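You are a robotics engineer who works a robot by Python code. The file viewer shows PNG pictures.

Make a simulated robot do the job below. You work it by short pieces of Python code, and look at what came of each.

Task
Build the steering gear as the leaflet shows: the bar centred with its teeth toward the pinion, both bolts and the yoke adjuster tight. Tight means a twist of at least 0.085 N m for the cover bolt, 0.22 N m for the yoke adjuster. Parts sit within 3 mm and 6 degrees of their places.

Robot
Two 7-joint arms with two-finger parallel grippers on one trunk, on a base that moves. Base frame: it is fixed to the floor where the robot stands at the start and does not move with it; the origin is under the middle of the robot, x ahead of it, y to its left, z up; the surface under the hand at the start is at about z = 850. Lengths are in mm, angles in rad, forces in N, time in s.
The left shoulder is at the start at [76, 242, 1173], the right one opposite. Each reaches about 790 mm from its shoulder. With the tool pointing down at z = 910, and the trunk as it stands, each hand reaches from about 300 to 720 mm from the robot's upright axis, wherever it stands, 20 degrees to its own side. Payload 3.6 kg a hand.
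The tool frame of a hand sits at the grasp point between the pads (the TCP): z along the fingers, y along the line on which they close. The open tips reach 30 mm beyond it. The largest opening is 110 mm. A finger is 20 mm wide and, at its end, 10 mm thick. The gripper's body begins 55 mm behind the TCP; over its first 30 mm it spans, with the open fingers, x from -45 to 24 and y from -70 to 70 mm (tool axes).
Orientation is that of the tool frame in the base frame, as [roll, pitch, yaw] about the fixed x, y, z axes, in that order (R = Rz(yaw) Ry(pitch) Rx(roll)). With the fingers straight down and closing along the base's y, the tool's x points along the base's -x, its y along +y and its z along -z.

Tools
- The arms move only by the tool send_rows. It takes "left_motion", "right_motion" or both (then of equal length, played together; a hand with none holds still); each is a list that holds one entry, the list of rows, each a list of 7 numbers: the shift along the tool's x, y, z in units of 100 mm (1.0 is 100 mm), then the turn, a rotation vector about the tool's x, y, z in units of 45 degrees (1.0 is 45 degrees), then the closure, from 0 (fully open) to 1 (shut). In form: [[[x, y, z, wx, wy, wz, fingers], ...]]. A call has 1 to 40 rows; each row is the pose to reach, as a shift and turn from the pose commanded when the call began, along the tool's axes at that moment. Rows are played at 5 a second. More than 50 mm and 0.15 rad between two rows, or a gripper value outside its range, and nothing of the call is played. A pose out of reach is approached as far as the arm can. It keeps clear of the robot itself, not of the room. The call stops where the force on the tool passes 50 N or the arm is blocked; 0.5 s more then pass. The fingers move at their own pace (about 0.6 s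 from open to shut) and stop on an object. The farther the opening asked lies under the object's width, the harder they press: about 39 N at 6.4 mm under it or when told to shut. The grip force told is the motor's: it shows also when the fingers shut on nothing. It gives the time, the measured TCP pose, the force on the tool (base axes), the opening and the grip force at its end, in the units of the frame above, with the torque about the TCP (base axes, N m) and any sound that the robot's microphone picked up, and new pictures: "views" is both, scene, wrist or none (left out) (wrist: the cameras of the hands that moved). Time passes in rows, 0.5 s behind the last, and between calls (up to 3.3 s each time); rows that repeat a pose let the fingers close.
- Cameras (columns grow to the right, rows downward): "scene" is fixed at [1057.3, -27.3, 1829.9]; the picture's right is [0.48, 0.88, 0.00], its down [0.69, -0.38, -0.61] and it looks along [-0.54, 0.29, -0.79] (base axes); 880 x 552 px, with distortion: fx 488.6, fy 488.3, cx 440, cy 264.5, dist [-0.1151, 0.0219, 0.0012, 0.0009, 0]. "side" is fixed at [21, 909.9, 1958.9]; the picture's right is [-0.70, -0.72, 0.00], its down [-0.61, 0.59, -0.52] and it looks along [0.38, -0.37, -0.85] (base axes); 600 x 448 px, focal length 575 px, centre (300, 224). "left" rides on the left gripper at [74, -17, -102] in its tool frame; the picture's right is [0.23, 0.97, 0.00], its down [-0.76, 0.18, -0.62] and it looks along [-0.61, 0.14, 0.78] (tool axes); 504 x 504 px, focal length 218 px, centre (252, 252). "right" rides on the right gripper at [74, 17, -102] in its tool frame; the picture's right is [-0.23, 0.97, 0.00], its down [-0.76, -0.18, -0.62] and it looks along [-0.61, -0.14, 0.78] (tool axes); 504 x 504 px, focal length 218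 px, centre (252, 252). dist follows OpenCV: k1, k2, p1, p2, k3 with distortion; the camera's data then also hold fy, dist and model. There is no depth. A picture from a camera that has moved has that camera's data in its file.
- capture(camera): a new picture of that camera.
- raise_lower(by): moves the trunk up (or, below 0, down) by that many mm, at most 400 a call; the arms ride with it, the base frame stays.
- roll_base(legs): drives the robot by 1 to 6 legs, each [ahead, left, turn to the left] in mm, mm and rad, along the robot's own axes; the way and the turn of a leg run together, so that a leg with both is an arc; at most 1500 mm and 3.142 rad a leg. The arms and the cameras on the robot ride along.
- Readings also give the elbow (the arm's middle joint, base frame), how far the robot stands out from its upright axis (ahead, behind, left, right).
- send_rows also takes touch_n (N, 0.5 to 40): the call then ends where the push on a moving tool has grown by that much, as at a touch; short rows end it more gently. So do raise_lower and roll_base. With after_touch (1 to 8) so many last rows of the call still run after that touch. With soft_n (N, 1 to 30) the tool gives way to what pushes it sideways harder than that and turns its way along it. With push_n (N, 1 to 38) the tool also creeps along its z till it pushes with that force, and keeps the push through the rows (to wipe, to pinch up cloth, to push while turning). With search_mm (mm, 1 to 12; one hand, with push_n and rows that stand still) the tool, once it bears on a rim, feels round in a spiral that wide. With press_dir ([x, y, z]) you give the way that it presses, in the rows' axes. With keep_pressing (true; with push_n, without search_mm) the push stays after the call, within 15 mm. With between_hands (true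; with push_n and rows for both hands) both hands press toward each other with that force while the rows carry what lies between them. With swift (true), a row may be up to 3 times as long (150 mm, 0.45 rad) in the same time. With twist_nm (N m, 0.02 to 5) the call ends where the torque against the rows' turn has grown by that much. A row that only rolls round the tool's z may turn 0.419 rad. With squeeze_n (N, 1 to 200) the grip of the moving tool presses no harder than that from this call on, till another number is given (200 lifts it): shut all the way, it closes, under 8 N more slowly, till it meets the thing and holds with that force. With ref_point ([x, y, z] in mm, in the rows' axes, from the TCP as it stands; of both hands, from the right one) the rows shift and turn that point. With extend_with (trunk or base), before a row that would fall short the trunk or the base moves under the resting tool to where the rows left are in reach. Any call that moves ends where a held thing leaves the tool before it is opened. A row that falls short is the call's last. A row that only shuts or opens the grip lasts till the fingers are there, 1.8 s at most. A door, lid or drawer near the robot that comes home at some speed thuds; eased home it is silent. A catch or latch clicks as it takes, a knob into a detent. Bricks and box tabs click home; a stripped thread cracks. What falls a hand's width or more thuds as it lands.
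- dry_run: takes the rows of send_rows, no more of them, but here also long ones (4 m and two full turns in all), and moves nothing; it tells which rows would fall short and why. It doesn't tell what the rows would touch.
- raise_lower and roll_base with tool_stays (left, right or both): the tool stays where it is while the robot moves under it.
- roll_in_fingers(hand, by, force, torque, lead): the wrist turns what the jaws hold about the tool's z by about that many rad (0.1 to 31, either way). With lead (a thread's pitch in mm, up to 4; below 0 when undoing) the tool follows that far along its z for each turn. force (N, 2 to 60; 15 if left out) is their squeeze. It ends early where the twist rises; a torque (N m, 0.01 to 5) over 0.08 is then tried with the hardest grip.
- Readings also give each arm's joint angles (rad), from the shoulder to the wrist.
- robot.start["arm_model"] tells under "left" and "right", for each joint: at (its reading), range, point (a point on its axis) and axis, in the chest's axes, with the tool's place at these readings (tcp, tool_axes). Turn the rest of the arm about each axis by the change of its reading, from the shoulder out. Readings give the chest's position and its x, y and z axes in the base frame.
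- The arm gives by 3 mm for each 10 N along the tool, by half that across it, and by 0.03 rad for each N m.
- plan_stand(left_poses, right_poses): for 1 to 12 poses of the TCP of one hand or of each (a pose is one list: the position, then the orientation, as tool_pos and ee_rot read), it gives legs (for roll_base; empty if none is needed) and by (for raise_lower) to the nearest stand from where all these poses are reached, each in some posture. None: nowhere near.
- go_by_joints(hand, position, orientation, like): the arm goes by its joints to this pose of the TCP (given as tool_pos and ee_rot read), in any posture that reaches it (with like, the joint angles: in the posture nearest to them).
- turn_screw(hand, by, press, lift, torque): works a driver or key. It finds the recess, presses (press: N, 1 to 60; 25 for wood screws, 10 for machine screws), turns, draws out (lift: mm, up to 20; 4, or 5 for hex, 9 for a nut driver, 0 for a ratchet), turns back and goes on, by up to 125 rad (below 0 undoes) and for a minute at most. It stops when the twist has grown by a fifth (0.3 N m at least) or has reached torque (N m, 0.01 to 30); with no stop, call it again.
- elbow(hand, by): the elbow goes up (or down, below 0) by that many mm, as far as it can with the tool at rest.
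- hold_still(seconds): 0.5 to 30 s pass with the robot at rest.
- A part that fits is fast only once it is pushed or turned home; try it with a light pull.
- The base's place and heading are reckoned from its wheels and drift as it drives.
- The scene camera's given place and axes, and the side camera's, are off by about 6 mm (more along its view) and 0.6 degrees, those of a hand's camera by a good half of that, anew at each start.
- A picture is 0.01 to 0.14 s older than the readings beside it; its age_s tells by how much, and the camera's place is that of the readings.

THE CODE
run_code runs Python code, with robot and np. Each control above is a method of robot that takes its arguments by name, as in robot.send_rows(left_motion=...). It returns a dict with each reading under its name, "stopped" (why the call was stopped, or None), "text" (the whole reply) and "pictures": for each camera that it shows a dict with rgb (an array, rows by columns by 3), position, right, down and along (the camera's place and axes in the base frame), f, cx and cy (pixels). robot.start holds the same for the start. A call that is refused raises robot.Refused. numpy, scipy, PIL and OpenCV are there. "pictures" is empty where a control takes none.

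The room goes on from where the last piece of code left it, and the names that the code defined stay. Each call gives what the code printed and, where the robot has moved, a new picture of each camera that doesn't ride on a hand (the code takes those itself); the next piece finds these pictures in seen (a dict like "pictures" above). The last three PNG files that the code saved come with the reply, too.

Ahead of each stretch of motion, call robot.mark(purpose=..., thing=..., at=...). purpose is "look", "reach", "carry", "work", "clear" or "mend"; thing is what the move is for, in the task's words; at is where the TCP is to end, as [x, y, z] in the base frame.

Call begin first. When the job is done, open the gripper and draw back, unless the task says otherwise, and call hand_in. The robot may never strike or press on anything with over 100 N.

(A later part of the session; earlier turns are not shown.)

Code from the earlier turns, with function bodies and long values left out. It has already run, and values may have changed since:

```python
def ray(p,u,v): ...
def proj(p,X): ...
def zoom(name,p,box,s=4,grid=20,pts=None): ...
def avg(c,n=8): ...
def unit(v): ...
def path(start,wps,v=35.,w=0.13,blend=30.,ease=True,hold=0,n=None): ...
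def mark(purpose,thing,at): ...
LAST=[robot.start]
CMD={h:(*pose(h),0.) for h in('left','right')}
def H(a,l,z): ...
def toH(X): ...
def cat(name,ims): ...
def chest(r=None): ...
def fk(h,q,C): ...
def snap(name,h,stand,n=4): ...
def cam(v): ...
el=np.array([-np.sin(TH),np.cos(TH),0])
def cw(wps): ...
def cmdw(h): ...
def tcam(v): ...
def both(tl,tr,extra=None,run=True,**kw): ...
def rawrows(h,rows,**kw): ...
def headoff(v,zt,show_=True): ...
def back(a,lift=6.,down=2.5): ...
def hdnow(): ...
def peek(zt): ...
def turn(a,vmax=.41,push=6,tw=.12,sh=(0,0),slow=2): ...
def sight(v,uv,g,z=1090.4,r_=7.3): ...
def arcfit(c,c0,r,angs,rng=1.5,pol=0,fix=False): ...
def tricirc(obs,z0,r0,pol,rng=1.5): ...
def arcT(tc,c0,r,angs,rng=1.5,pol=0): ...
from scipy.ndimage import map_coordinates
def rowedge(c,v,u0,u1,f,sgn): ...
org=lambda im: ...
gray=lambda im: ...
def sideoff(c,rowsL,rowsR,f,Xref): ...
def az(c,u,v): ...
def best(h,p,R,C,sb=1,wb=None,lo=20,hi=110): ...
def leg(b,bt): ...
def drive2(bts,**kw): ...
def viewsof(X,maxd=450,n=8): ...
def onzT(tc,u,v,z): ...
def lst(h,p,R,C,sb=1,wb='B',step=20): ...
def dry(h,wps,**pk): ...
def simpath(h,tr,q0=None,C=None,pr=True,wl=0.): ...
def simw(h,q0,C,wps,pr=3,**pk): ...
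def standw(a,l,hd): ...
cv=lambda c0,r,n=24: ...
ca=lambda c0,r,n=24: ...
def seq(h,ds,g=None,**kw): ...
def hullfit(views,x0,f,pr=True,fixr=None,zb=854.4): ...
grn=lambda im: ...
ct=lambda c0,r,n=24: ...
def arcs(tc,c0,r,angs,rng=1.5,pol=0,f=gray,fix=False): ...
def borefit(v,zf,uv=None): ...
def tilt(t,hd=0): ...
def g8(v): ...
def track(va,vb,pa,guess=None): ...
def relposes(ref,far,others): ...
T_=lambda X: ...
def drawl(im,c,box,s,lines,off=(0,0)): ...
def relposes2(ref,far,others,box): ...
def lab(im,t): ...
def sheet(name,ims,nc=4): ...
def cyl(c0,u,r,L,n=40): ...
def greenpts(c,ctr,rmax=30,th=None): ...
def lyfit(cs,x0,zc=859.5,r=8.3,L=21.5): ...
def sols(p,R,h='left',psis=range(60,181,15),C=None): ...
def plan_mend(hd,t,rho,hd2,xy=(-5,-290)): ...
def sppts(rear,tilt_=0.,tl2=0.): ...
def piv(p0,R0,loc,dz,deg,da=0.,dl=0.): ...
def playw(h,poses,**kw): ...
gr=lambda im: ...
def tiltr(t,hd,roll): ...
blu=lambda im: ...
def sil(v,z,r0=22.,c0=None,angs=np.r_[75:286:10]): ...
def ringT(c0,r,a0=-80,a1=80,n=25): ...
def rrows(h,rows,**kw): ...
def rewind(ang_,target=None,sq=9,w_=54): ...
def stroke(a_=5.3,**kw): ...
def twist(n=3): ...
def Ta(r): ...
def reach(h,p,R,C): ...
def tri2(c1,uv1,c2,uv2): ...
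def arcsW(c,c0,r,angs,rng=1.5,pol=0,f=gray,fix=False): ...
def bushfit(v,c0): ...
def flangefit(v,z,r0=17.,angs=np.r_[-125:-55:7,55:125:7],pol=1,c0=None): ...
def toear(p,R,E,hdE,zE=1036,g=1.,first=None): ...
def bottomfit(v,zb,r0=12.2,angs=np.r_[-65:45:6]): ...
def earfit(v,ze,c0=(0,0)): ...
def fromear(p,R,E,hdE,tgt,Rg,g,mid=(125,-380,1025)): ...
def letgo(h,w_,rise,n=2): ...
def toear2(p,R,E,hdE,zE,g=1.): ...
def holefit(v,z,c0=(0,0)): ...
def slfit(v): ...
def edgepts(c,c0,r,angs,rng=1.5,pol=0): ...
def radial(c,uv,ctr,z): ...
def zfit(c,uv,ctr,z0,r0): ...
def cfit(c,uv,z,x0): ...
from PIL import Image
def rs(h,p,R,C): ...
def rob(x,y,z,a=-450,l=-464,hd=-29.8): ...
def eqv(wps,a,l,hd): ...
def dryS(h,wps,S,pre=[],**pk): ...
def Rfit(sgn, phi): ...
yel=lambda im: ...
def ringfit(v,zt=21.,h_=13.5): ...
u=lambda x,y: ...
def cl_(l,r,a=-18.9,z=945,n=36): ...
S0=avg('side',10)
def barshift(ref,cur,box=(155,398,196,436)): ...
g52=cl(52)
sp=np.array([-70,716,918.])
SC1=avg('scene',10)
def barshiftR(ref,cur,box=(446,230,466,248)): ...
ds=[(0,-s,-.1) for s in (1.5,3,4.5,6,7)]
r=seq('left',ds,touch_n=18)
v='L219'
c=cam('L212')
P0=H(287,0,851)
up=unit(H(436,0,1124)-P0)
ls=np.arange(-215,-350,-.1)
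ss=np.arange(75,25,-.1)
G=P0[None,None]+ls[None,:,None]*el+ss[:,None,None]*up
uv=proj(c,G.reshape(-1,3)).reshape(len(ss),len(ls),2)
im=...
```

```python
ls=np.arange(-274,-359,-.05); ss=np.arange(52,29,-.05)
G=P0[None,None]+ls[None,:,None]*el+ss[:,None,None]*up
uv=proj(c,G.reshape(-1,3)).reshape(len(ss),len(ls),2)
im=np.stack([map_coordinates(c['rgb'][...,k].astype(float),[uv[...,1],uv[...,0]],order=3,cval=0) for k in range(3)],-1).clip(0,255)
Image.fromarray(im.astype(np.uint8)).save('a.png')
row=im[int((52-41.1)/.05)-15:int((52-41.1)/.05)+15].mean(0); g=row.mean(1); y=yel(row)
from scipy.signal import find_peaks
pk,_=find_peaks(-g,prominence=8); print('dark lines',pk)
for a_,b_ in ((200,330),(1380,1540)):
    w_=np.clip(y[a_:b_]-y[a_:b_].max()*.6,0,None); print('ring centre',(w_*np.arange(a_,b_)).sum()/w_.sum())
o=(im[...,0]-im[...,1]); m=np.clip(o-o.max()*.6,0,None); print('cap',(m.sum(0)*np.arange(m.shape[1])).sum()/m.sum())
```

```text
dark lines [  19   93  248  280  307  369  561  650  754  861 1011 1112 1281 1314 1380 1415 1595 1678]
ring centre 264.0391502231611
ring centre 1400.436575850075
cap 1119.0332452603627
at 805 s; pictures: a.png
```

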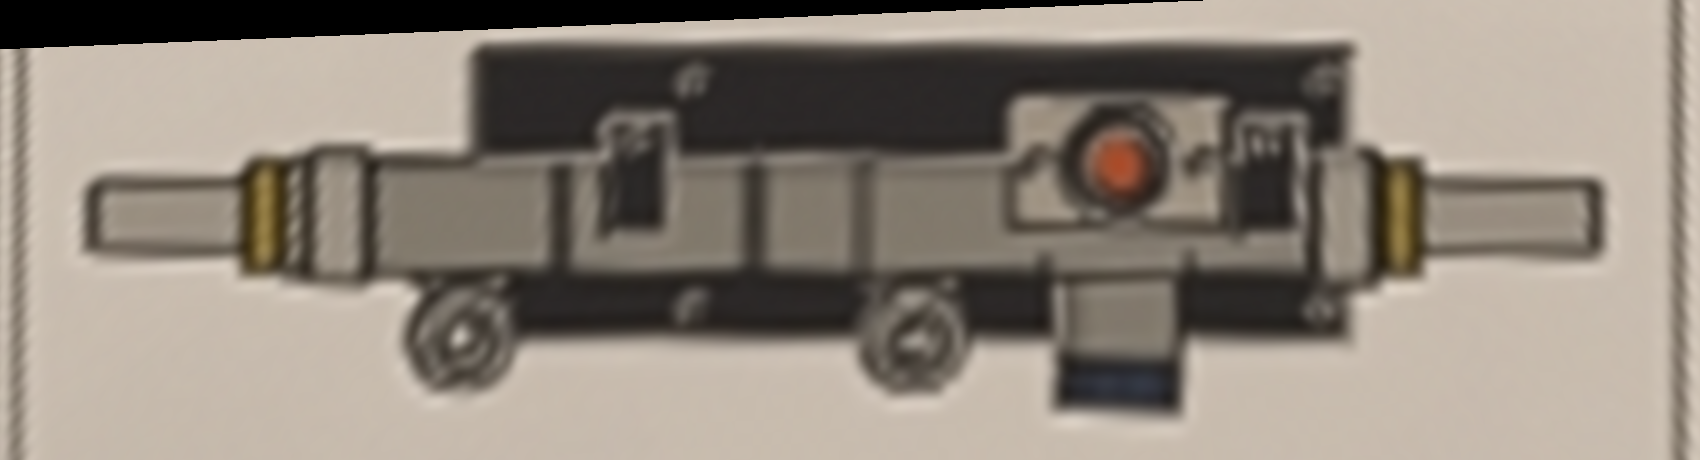

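```python
for v,xr,yr,zface,lface,sg in (('L217',.2,.35,88.0,303.2,1),('R106',-1.2,-.2,93.1,-95.5,-1)):
    tc=tcam(v); out=[]
    for z_ in np.arange(10,24,1.):
        o_,d_=None,None
        # start from the image of the hole
        c00=np.array([xr,yr,17. if sg>0 else 15.]); d=c00-tc['position']; c1=tc['position']+d*(z_-tc['position'][2])/d[2]
        a=arcs(tc,c1,6.5,np.r_[0:360:12],2.,1); a=arcs(tc,a[0],a[1],np.r_[0:360:12],.8,1); out.append((z_,a[0][0],a[0][1],a[1],a[2]))
    out=np.array(out); z_=np.interp(-xr,-out[:,1],out[:,0]); print(v,'end at tool z %.1f'%z_,'overhang %.1f'%(zface-z_),'l %.1f'%(lface+sg*(zface-z_)),out[7].round(2))
```

```text
L217 end at tool z 16.5 overhang 71.5 l 374.7 [17.   -0.11  0.08  6.84  0.09]
R106 end at tool z 14.3 overhang 78.8 l -174.3 [17.   -2.95 -0.21  6.82  0.06]
at 805 s; pictures: none, as the robot has not moved
```

```python
p,R=cmdw('left'); pr_,Rr_=cmdw('right')
p0=H(-17.7,335.8,944.5)
tl=[tuple(q_) for q_ in cw([(H(-17.8,333,944.4),R,1.),(p0,R,1.),(p0,R,g52),(p0,R,g52)])]
w=[(H(-18,356,945),R,g52),(H(-24,400,995),R,g52),(H(-110,450,1110),R,0.)]
tl+=path(tl[-1],cw(w),v=38,w=.13,blend=18)
trr=[CMD['right']]*4+path(CMD['right'],cw([(H(-125,-200,1125),Rr_,0.)]),n=len(tl)-4)
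qs=simpath('left',tl,None,chest(),pr=False); C0=chest()
print(np.round([min(np.linalg.norm(toH(fk('left',q_,C0)[2][3])*(1-s)+toH(fk('left',q_,C0)[2][5])*s-sp) for s in np.linspace(0,1,11)) for q_ in qs]))
print(len(tl),len(trr))
mark('clear','yellow ring',H(-110,450,1110))
r=both(tl,trr)
print([l for l in LAST[0]['text'].split('\n') if 'heard' in l])
sd=avg('side',10); sc=avg('scene',10)
print('bar shift',barshift(S0,sd,box=(155,408,184,436)),barshiftR(SC1,sc))
cat('a.png',[zoom(None,sd,(145,195,400,440),s=4,grid=0),zoom(None,sc,(425,135,625,265),s=5,grid=0)])
c=snap('L220','left',8); c2=snap('R113','right',8)
cat('b.png',[zoom(None,cam('L220'),(90,40,290,260),s=4.5,grid=0),zoom(None,cam('R113'),(240,80,440,300),s=4.5,grid=0)])
```

```text
[177. 175. 175. 175. 171. 161. 157. 157. 162. 171. 187. 201. 206.]
13 13
13 every row is in reach
t 808.2 stopped: None
  left [ 257.   985.5 1109.6] F [0.7, -0.3, -0.7] mean None T [-0.04, 0.01, 0.0] w 109.7 gf 0.0 q [1.735, 1.752, -1.841, 1.979, -0.517, 1.576, -2.061]
  right [ 306.   342.3 1126. ] F [-0.2, -0.7, 0.3] mean None T [0.01, 0.01, 0.03] w 108.2 gf 0.0 q [0.946, 1.792, -1.133, 2.018, -0.374, 1.58, -2.402]
   H cmd [-110.  450. 1110.] meas [-110.33  447.   1109.6 ] F(a,l,z) [ 0.66 -0.38 -0.7 ] T [-0.04  0.01  0.  ]
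   H cmd [-125. -200. 1125.] meas [-123.48 -197.93 1126.  ] F(a,l,z) [-0.28 -0.67  0.3 ] T [0.01 0.01 0.03]
[]
bar shift (np.float64(-0.0), np.float64(0.0578)) (np.float64(0.1), np.float64(0.0726))
at 808 s; pictures: scene, side, b.png
```

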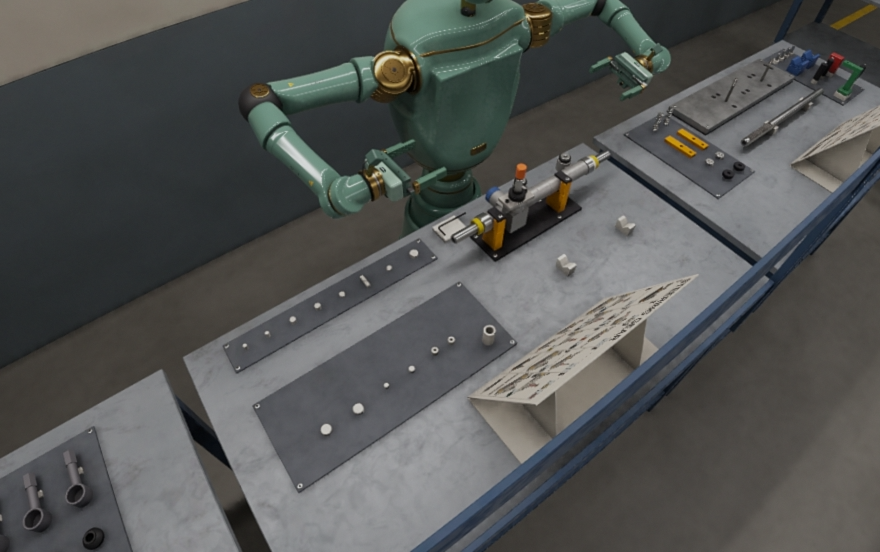

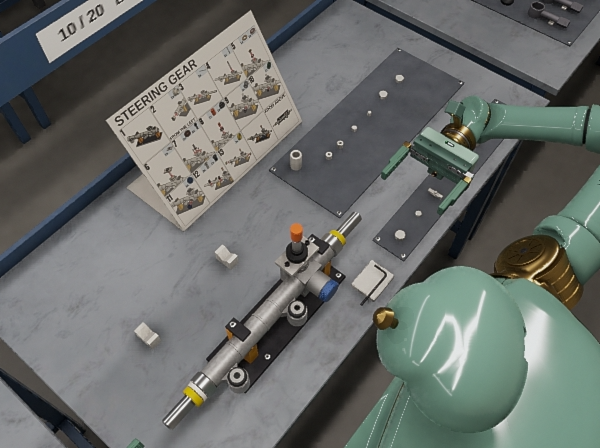

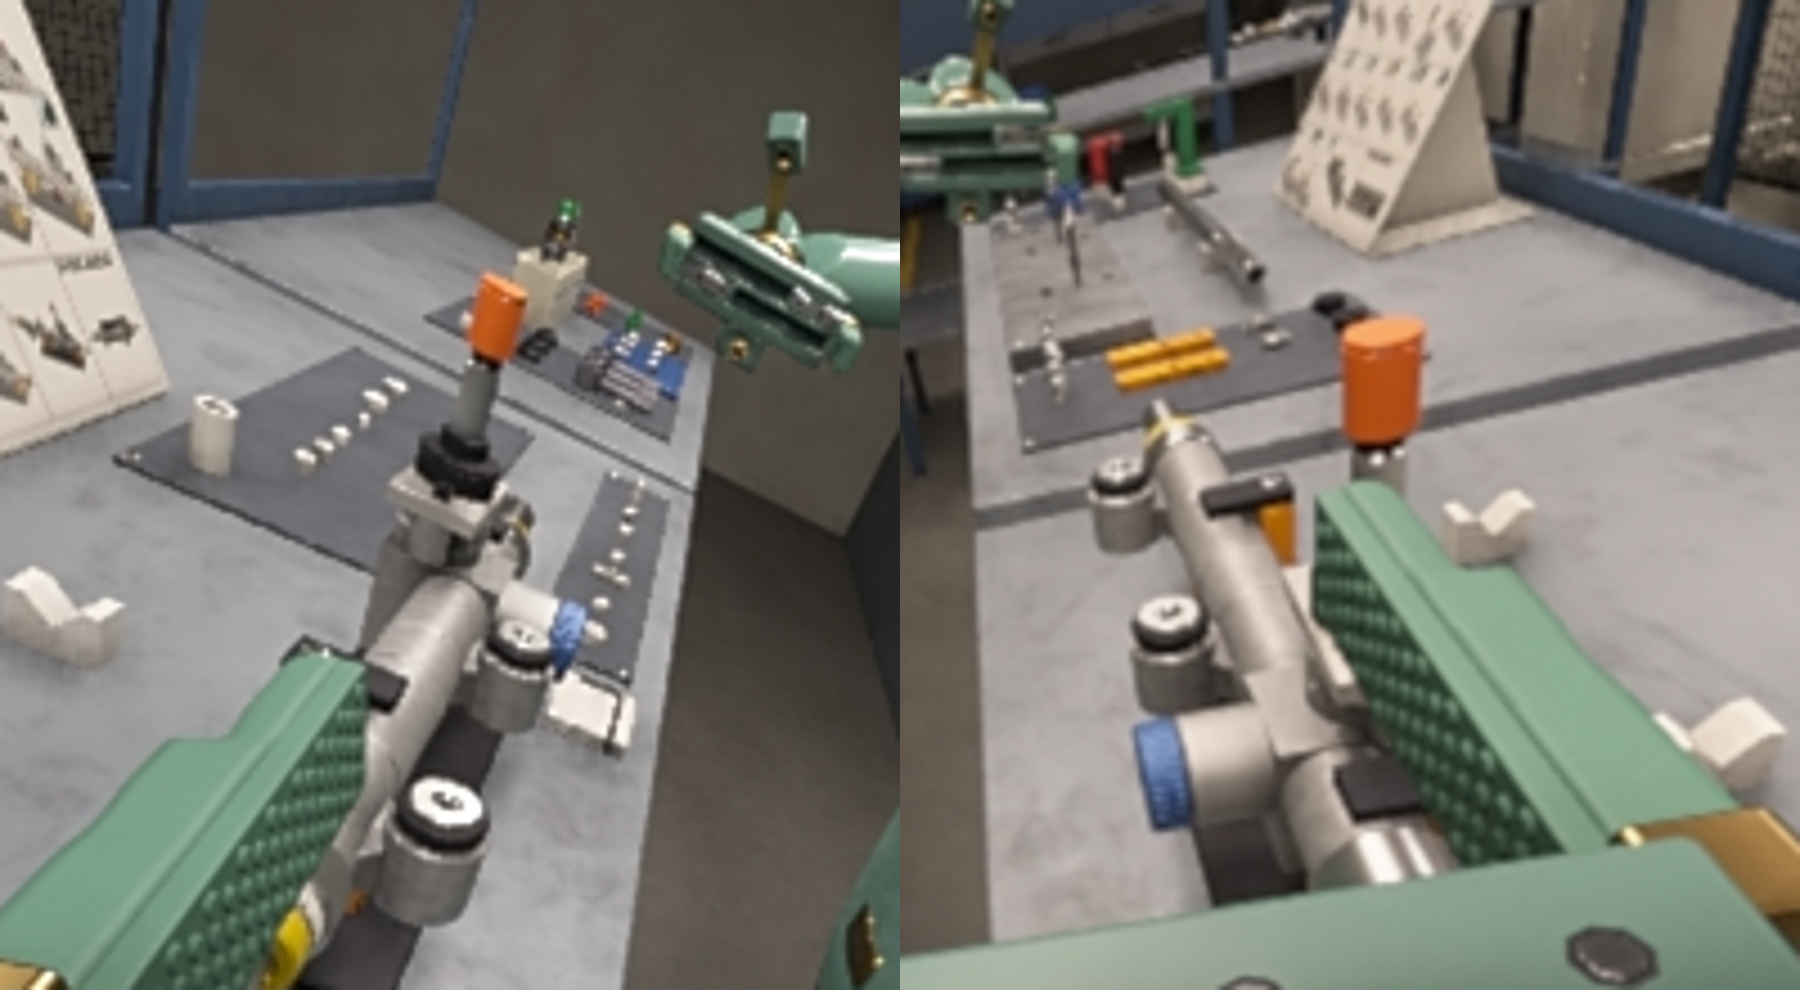

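```python
zoom('c.png',sd,(145,195,400,440),s=4.5,grid=0)
s0=robot.start['pictures']; print(s0.keys())
ims=[zoom(None,s0['scene'],(170,40,880,500),s=1.4,grid=0),zoom(None,sc,(170,40,880,500),s=1.4,grid=0)]
sheet('d.png',ims,1)
```

```text
dict_keys(['scene', 'right', 'left', 'side'])
at 808 s; pictures: c.png, d.png
```

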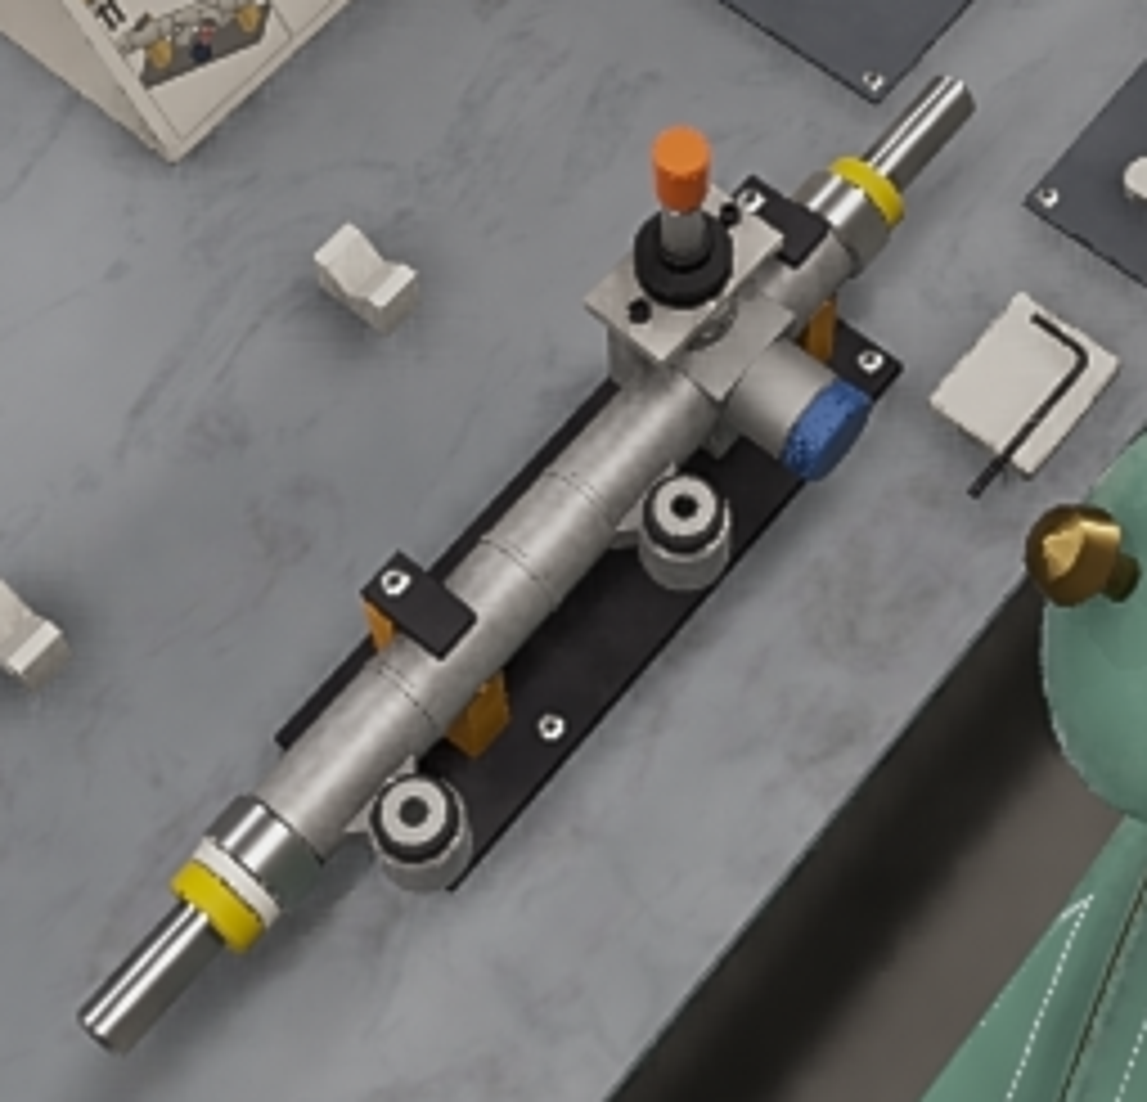

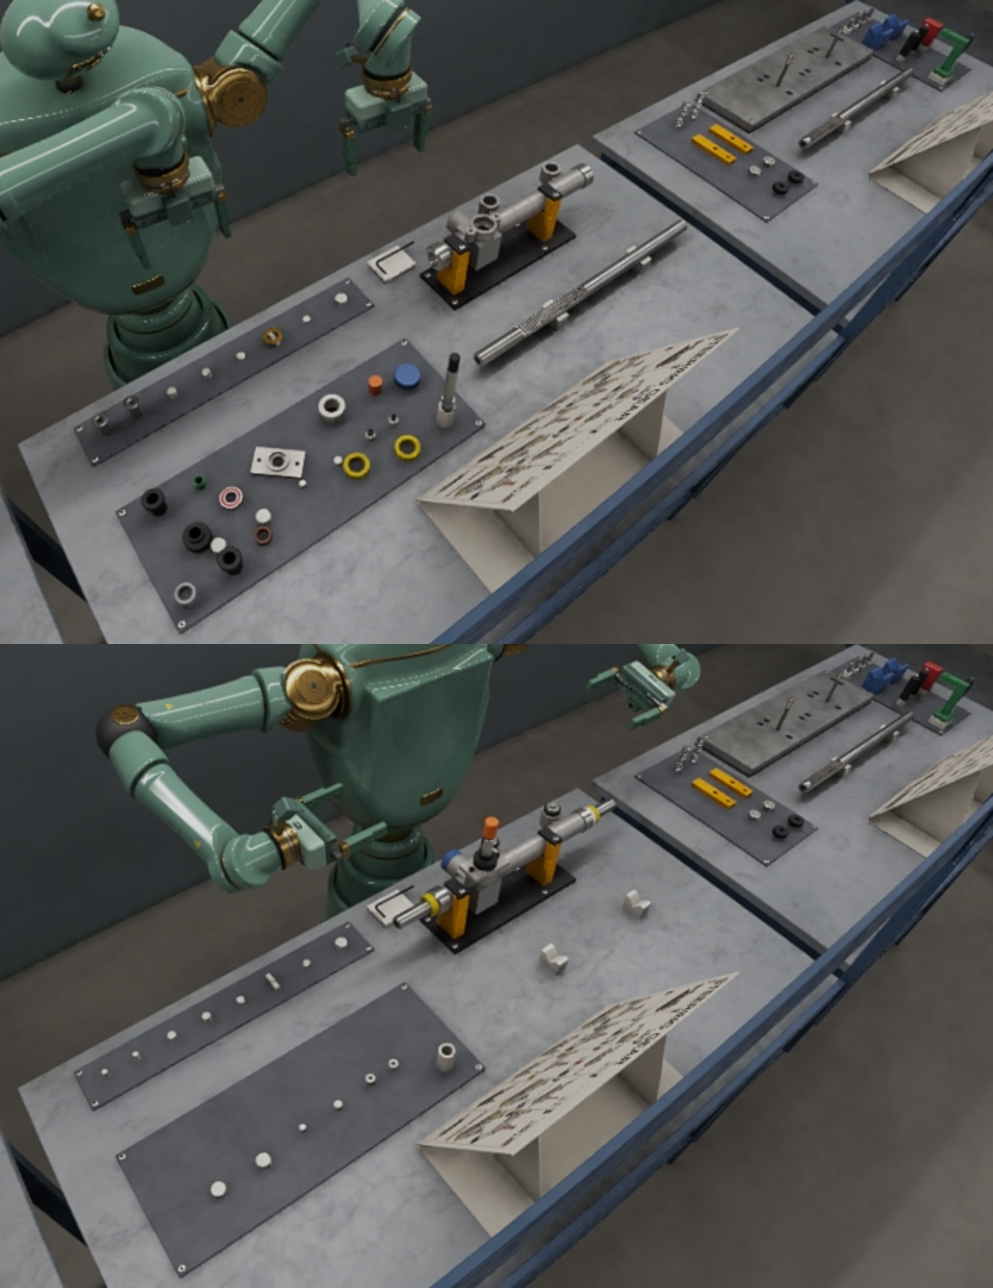

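Request:
hand_in()

```text
Handed in.
```

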